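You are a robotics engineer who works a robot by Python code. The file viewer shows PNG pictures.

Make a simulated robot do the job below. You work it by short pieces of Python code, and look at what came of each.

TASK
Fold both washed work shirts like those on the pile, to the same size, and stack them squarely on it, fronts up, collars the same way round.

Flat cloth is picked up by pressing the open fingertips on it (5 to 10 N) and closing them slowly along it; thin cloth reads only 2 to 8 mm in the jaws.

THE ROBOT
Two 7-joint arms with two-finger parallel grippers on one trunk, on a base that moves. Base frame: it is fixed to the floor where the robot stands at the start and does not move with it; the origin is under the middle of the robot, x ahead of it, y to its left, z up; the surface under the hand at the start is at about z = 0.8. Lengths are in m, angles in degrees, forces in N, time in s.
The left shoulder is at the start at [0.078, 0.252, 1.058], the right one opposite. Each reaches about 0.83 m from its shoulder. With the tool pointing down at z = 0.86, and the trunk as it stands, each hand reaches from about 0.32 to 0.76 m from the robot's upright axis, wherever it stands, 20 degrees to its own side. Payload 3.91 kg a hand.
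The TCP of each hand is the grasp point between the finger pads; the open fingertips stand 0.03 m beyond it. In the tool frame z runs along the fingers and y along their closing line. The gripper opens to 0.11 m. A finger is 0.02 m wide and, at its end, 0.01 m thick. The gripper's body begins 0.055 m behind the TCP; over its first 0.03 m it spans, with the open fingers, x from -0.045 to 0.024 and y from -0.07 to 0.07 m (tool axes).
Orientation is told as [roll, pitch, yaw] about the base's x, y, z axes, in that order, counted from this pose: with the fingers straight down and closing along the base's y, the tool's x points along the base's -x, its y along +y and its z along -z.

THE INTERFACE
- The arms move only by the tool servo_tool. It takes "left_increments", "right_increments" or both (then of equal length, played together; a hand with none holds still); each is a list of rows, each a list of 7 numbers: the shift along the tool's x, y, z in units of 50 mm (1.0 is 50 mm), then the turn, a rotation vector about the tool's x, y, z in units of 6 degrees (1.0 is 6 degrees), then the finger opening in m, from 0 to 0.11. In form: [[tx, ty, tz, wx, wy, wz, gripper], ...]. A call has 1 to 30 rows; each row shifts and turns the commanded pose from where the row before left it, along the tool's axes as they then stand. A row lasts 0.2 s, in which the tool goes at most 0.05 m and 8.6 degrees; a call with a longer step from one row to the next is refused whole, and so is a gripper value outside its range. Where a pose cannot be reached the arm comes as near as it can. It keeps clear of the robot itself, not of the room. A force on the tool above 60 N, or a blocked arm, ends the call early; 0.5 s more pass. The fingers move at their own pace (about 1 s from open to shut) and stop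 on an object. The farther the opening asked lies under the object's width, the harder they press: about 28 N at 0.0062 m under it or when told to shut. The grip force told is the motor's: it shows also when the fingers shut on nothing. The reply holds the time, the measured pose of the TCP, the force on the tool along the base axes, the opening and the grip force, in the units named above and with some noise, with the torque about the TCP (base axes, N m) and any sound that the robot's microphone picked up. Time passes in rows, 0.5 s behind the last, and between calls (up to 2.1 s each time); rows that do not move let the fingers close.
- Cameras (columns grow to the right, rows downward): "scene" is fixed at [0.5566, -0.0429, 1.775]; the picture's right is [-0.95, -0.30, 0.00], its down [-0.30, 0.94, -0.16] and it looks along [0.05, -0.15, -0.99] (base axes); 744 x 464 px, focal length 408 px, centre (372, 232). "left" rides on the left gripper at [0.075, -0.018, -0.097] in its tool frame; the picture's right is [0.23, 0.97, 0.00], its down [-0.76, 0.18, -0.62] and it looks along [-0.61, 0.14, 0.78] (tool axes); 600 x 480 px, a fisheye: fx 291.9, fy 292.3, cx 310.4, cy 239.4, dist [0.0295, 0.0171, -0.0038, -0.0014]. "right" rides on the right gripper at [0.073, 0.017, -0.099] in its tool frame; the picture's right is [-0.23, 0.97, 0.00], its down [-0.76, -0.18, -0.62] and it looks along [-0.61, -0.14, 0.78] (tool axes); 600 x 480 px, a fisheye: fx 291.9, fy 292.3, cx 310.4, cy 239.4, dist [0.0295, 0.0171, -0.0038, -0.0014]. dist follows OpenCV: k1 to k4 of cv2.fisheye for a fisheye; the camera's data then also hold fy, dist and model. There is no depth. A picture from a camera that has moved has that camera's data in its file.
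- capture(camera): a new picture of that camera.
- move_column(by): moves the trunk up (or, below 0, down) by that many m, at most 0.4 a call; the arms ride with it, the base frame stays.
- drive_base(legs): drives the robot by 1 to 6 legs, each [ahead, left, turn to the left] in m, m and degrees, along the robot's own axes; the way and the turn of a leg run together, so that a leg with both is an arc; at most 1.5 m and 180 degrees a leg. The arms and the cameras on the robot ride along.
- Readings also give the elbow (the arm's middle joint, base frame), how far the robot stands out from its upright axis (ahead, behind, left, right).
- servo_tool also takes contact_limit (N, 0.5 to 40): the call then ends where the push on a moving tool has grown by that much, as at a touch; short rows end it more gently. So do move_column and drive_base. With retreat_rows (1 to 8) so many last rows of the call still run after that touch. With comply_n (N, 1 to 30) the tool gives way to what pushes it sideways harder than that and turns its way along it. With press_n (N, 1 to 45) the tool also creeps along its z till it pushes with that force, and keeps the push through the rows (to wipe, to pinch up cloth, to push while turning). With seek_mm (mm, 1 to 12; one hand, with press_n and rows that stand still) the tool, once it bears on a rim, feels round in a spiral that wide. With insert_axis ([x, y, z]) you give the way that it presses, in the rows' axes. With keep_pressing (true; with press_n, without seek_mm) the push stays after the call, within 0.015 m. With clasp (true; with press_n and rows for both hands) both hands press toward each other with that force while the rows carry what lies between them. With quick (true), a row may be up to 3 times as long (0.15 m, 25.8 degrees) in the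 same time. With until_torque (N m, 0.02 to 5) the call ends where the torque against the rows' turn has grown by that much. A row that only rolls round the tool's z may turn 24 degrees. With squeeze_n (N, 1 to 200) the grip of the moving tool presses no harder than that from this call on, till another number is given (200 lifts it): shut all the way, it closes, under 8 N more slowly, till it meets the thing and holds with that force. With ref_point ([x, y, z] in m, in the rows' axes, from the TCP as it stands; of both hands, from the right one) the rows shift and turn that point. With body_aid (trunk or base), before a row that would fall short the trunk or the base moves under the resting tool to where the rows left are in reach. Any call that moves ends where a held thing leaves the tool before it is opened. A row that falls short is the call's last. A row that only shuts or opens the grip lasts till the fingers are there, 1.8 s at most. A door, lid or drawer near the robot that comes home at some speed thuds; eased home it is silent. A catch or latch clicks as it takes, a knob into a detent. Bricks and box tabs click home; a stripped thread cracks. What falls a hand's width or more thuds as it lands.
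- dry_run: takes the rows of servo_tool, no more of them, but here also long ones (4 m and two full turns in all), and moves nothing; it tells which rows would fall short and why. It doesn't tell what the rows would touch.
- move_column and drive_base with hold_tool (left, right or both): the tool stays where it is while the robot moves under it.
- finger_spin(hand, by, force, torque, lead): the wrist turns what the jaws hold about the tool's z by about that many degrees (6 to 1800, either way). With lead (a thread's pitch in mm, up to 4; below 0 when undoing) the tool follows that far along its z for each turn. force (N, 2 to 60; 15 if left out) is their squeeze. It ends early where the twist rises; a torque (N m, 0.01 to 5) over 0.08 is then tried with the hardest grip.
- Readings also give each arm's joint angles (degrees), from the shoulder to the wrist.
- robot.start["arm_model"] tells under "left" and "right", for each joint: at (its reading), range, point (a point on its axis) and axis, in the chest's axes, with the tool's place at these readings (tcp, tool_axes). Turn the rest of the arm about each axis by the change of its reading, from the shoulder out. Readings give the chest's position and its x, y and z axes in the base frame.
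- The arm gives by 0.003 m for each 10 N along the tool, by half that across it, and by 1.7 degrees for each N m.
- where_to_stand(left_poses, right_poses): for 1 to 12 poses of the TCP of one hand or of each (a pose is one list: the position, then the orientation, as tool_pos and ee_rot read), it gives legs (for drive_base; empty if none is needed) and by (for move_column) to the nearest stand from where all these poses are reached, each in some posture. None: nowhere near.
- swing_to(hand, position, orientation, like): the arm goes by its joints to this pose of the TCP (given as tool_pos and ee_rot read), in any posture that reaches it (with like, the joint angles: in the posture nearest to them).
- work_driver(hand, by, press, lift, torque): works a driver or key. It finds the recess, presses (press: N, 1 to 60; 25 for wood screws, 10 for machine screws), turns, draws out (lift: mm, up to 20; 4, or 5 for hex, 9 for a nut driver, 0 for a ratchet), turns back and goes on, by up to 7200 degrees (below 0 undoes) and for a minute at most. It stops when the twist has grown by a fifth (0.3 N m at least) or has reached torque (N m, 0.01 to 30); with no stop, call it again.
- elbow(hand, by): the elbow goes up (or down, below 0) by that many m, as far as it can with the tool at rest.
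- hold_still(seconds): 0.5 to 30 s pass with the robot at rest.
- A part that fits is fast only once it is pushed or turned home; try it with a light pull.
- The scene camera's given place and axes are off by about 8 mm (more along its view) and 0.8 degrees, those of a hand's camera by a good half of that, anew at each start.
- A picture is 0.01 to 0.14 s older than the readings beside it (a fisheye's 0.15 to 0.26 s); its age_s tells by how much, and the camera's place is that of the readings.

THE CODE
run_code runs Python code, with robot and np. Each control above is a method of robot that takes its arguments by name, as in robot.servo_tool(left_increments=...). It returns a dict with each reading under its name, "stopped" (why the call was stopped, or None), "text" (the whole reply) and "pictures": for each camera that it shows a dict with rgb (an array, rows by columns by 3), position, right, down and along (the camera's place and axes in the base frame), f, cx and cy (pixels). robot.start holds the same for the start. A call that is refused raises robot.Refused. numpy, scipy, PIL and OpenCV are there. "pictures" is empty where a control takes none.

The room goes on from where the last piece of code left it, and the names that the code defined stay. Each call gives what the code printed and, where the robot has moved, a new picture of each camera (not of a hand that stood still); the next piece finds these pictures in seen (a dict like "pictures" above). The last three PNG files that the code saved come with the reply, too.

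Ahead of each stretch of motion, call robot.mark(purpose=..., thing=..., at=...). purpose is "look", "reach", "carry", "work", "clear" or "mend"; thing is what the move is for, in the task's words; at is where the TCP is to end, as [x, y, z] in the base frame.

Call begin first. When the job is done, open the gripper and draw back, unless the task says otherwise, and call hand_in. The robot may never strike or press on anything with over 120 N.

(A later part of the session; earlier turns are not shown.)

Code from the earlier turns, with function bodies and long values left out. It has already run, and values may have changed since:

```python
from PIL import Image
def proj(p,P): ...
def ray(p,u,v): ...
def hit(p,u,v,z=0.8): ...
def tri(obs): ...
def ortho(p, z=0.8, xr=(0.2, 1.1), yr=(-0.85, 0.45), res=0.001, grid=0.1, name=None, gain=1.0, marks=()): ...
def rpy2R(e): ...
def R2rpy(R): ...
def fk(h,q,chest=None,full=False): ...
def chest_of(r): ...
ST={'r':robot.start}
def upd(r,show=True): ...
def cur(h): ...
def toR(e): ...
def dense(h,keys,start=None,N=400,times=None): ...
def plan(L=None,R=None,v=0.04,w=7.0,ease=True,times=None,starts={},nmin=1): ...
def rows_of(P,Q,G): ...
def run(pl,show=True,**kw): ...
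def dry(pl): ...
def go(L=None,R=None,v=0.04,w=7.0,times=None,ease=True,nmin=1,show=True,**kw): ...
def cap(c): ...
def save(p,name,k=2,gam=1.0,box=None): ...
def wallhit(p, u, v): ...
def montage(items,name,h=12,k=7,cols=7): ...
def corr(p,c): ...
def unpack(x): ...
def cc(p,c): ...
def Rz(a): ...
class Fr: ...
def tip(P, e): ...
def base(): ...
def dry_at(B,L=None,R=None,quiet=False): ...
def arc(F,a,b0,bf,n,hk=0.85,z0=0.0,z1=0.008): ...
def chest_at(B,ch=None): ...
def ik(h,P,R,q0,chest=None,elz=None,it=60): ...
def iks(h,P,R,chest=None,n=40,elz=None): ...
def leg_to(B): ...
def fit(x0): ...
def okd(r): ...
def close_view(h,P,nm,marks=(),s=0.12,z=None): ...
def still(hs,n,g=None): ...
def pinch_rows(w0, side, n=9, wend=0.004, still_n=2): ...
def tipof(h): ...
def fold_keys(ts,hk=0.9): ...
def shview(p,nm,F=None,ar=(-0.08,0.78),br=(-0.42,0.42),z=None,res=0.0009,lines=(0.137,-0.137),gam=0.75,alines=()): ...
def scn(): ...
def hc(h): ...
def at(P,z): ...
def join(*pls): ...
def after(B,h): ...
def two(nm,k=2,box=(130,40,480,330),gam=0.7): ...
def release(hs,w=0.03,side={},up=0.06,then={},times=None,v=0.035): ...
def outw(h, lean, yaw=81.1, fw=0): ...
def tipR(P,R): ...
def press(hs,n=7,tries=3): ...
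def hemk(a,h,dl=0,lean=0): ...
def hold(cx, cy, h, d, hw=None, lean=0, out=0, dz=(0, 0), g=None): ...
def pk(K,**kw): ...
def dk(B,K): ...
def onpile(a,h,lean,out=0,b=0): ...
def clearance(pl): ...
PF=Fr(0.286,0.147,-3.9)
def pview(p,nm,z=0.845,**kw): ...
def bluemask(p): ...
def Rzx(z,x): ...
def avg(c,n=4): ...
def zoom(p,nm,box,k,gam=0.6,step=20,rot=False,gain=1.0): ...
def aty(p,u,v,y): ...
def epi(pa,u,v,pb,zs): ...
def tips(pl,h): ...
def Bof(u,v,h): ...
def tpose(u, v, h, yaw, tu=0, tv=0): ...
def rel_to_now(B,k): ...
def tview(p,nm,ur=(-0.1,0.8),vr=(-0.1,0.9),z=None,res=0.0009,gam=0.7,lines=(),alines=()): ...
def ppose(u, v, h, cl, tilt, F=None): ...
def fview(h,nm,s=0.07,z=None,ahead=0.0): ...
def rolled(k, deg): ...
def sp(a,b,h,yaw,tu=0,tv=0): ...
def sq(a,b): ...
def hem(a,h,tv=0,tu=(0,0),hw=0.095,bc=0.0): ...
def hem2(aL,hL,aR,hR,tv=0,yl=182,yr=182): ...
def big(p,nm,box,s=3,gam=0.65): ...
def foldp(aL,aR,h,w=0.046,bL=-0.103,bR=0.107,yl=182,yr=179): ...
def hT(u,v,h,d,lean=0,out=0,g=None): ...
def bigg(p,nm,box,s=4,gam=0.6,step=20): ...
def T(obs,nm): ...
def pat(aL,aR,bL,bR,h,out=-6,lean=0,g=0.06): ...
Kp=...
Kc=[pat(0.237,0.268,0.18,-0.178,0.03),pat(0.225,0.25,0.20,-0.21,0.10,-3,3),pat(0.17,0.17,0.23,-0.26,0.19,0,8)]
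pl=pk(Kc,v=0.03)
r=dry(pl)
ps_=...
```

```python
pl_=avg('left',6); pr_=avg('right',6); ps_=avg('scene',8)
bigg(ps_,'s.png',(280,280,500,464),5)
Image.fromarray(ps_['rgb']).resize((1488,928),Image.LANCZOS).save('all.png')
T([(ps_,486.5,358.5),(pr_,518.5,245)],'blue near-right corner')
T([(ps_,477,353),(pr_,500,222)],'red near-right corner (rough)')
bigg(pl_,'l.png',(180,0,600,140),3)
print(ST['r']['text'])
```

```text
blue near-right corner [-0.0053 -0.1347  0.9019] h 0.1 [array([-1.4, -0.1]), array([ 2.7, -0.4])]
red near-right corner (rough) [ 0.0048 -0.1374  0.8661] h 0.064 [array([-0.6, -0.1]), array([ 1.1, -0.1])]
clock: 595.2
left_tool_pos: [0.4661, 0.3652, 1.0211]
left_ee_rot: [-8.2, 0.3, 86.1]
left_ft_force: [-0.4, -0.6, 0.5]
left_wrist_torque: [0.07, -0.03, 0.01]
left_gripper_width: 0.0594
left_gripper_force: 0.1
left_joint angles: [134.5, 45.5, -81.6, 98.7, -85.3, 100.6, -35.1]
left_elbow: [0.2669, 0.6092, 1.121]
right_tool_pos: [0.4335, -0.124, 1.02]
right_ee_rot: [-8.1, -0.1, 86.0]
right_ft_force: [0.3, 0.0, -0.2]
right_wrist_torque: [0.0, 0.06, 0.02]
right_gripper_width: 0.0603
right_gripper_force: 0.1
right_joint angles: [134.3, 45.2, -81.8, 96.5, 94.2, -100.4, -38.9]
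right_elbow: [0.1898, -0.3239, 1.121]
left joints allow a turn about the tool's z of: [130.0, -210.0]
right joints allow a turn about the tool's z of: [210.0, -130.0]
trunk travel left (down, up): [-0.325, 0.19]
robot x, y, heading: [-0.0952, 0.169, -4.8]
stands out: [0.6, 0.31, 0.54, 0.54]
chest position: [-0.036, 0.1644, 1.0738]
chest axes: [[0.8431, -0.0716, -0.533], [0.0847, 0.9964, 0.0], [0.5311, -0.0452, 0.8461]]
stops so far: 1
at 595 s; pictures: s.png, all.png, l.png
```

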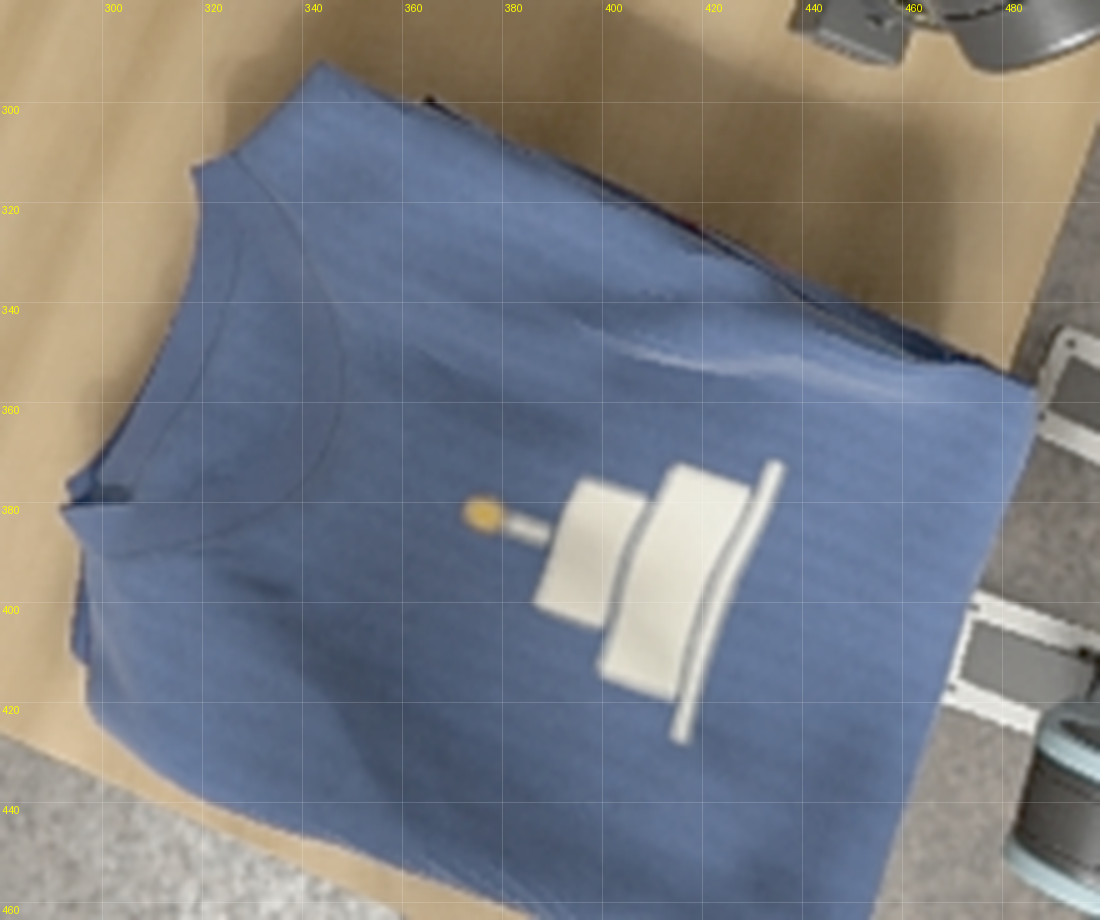

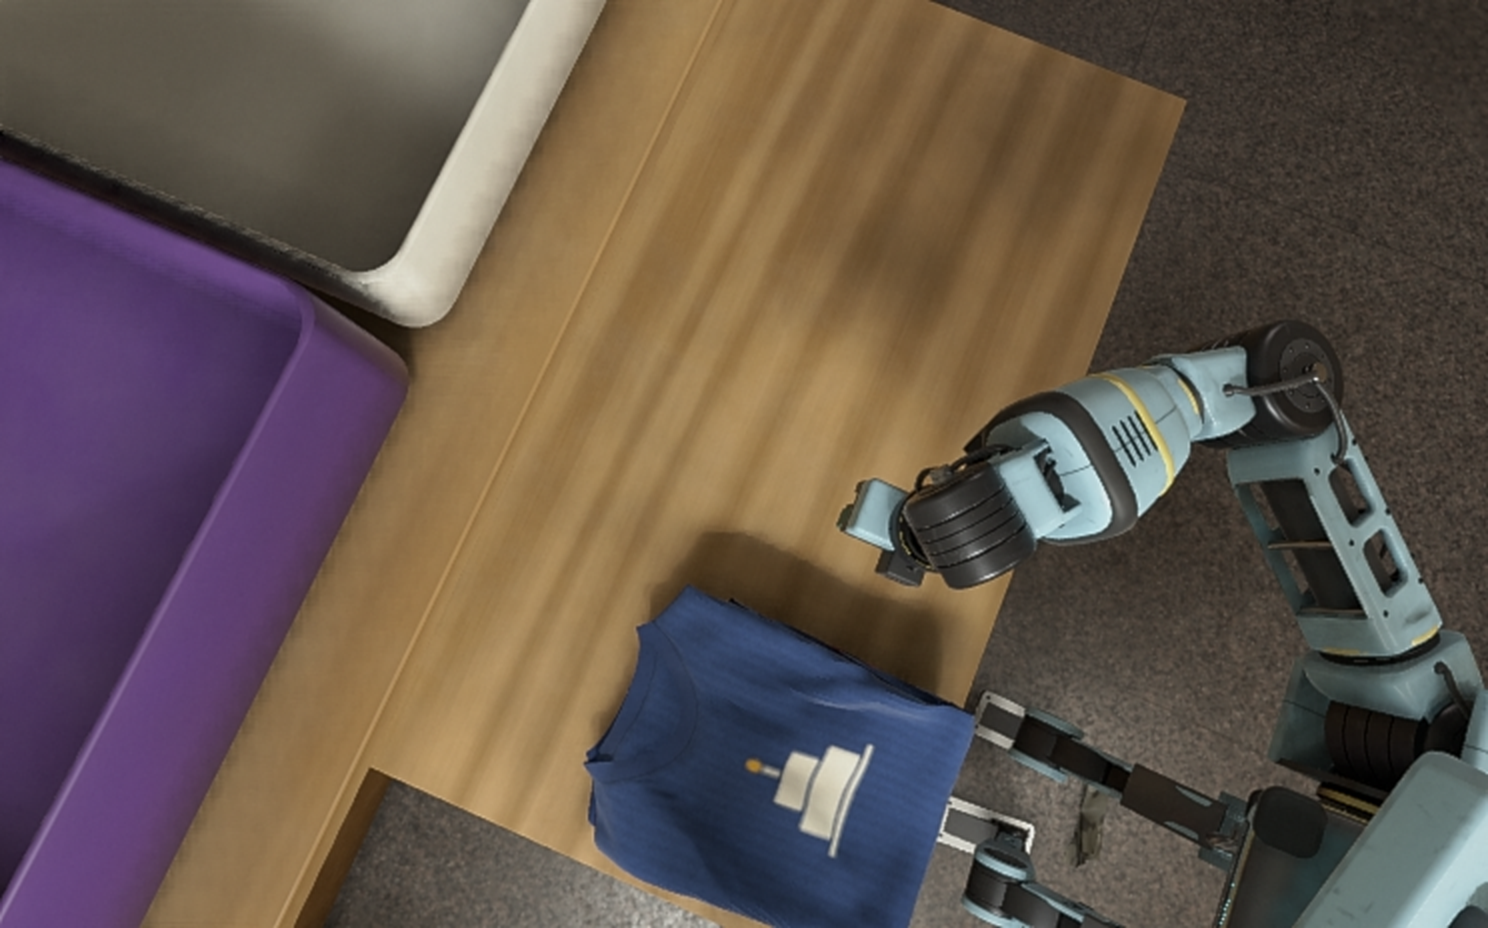

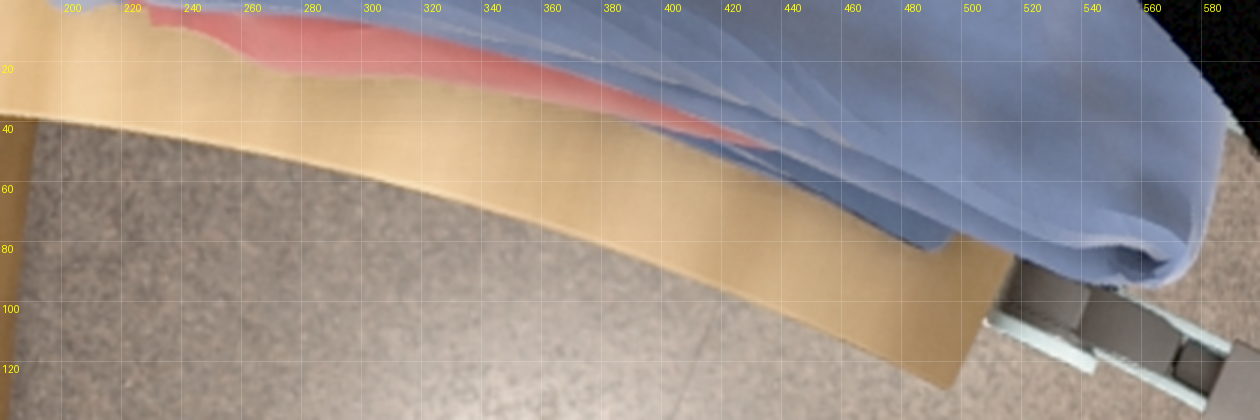

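Request:
hand_in()

```text
Handed in.
```

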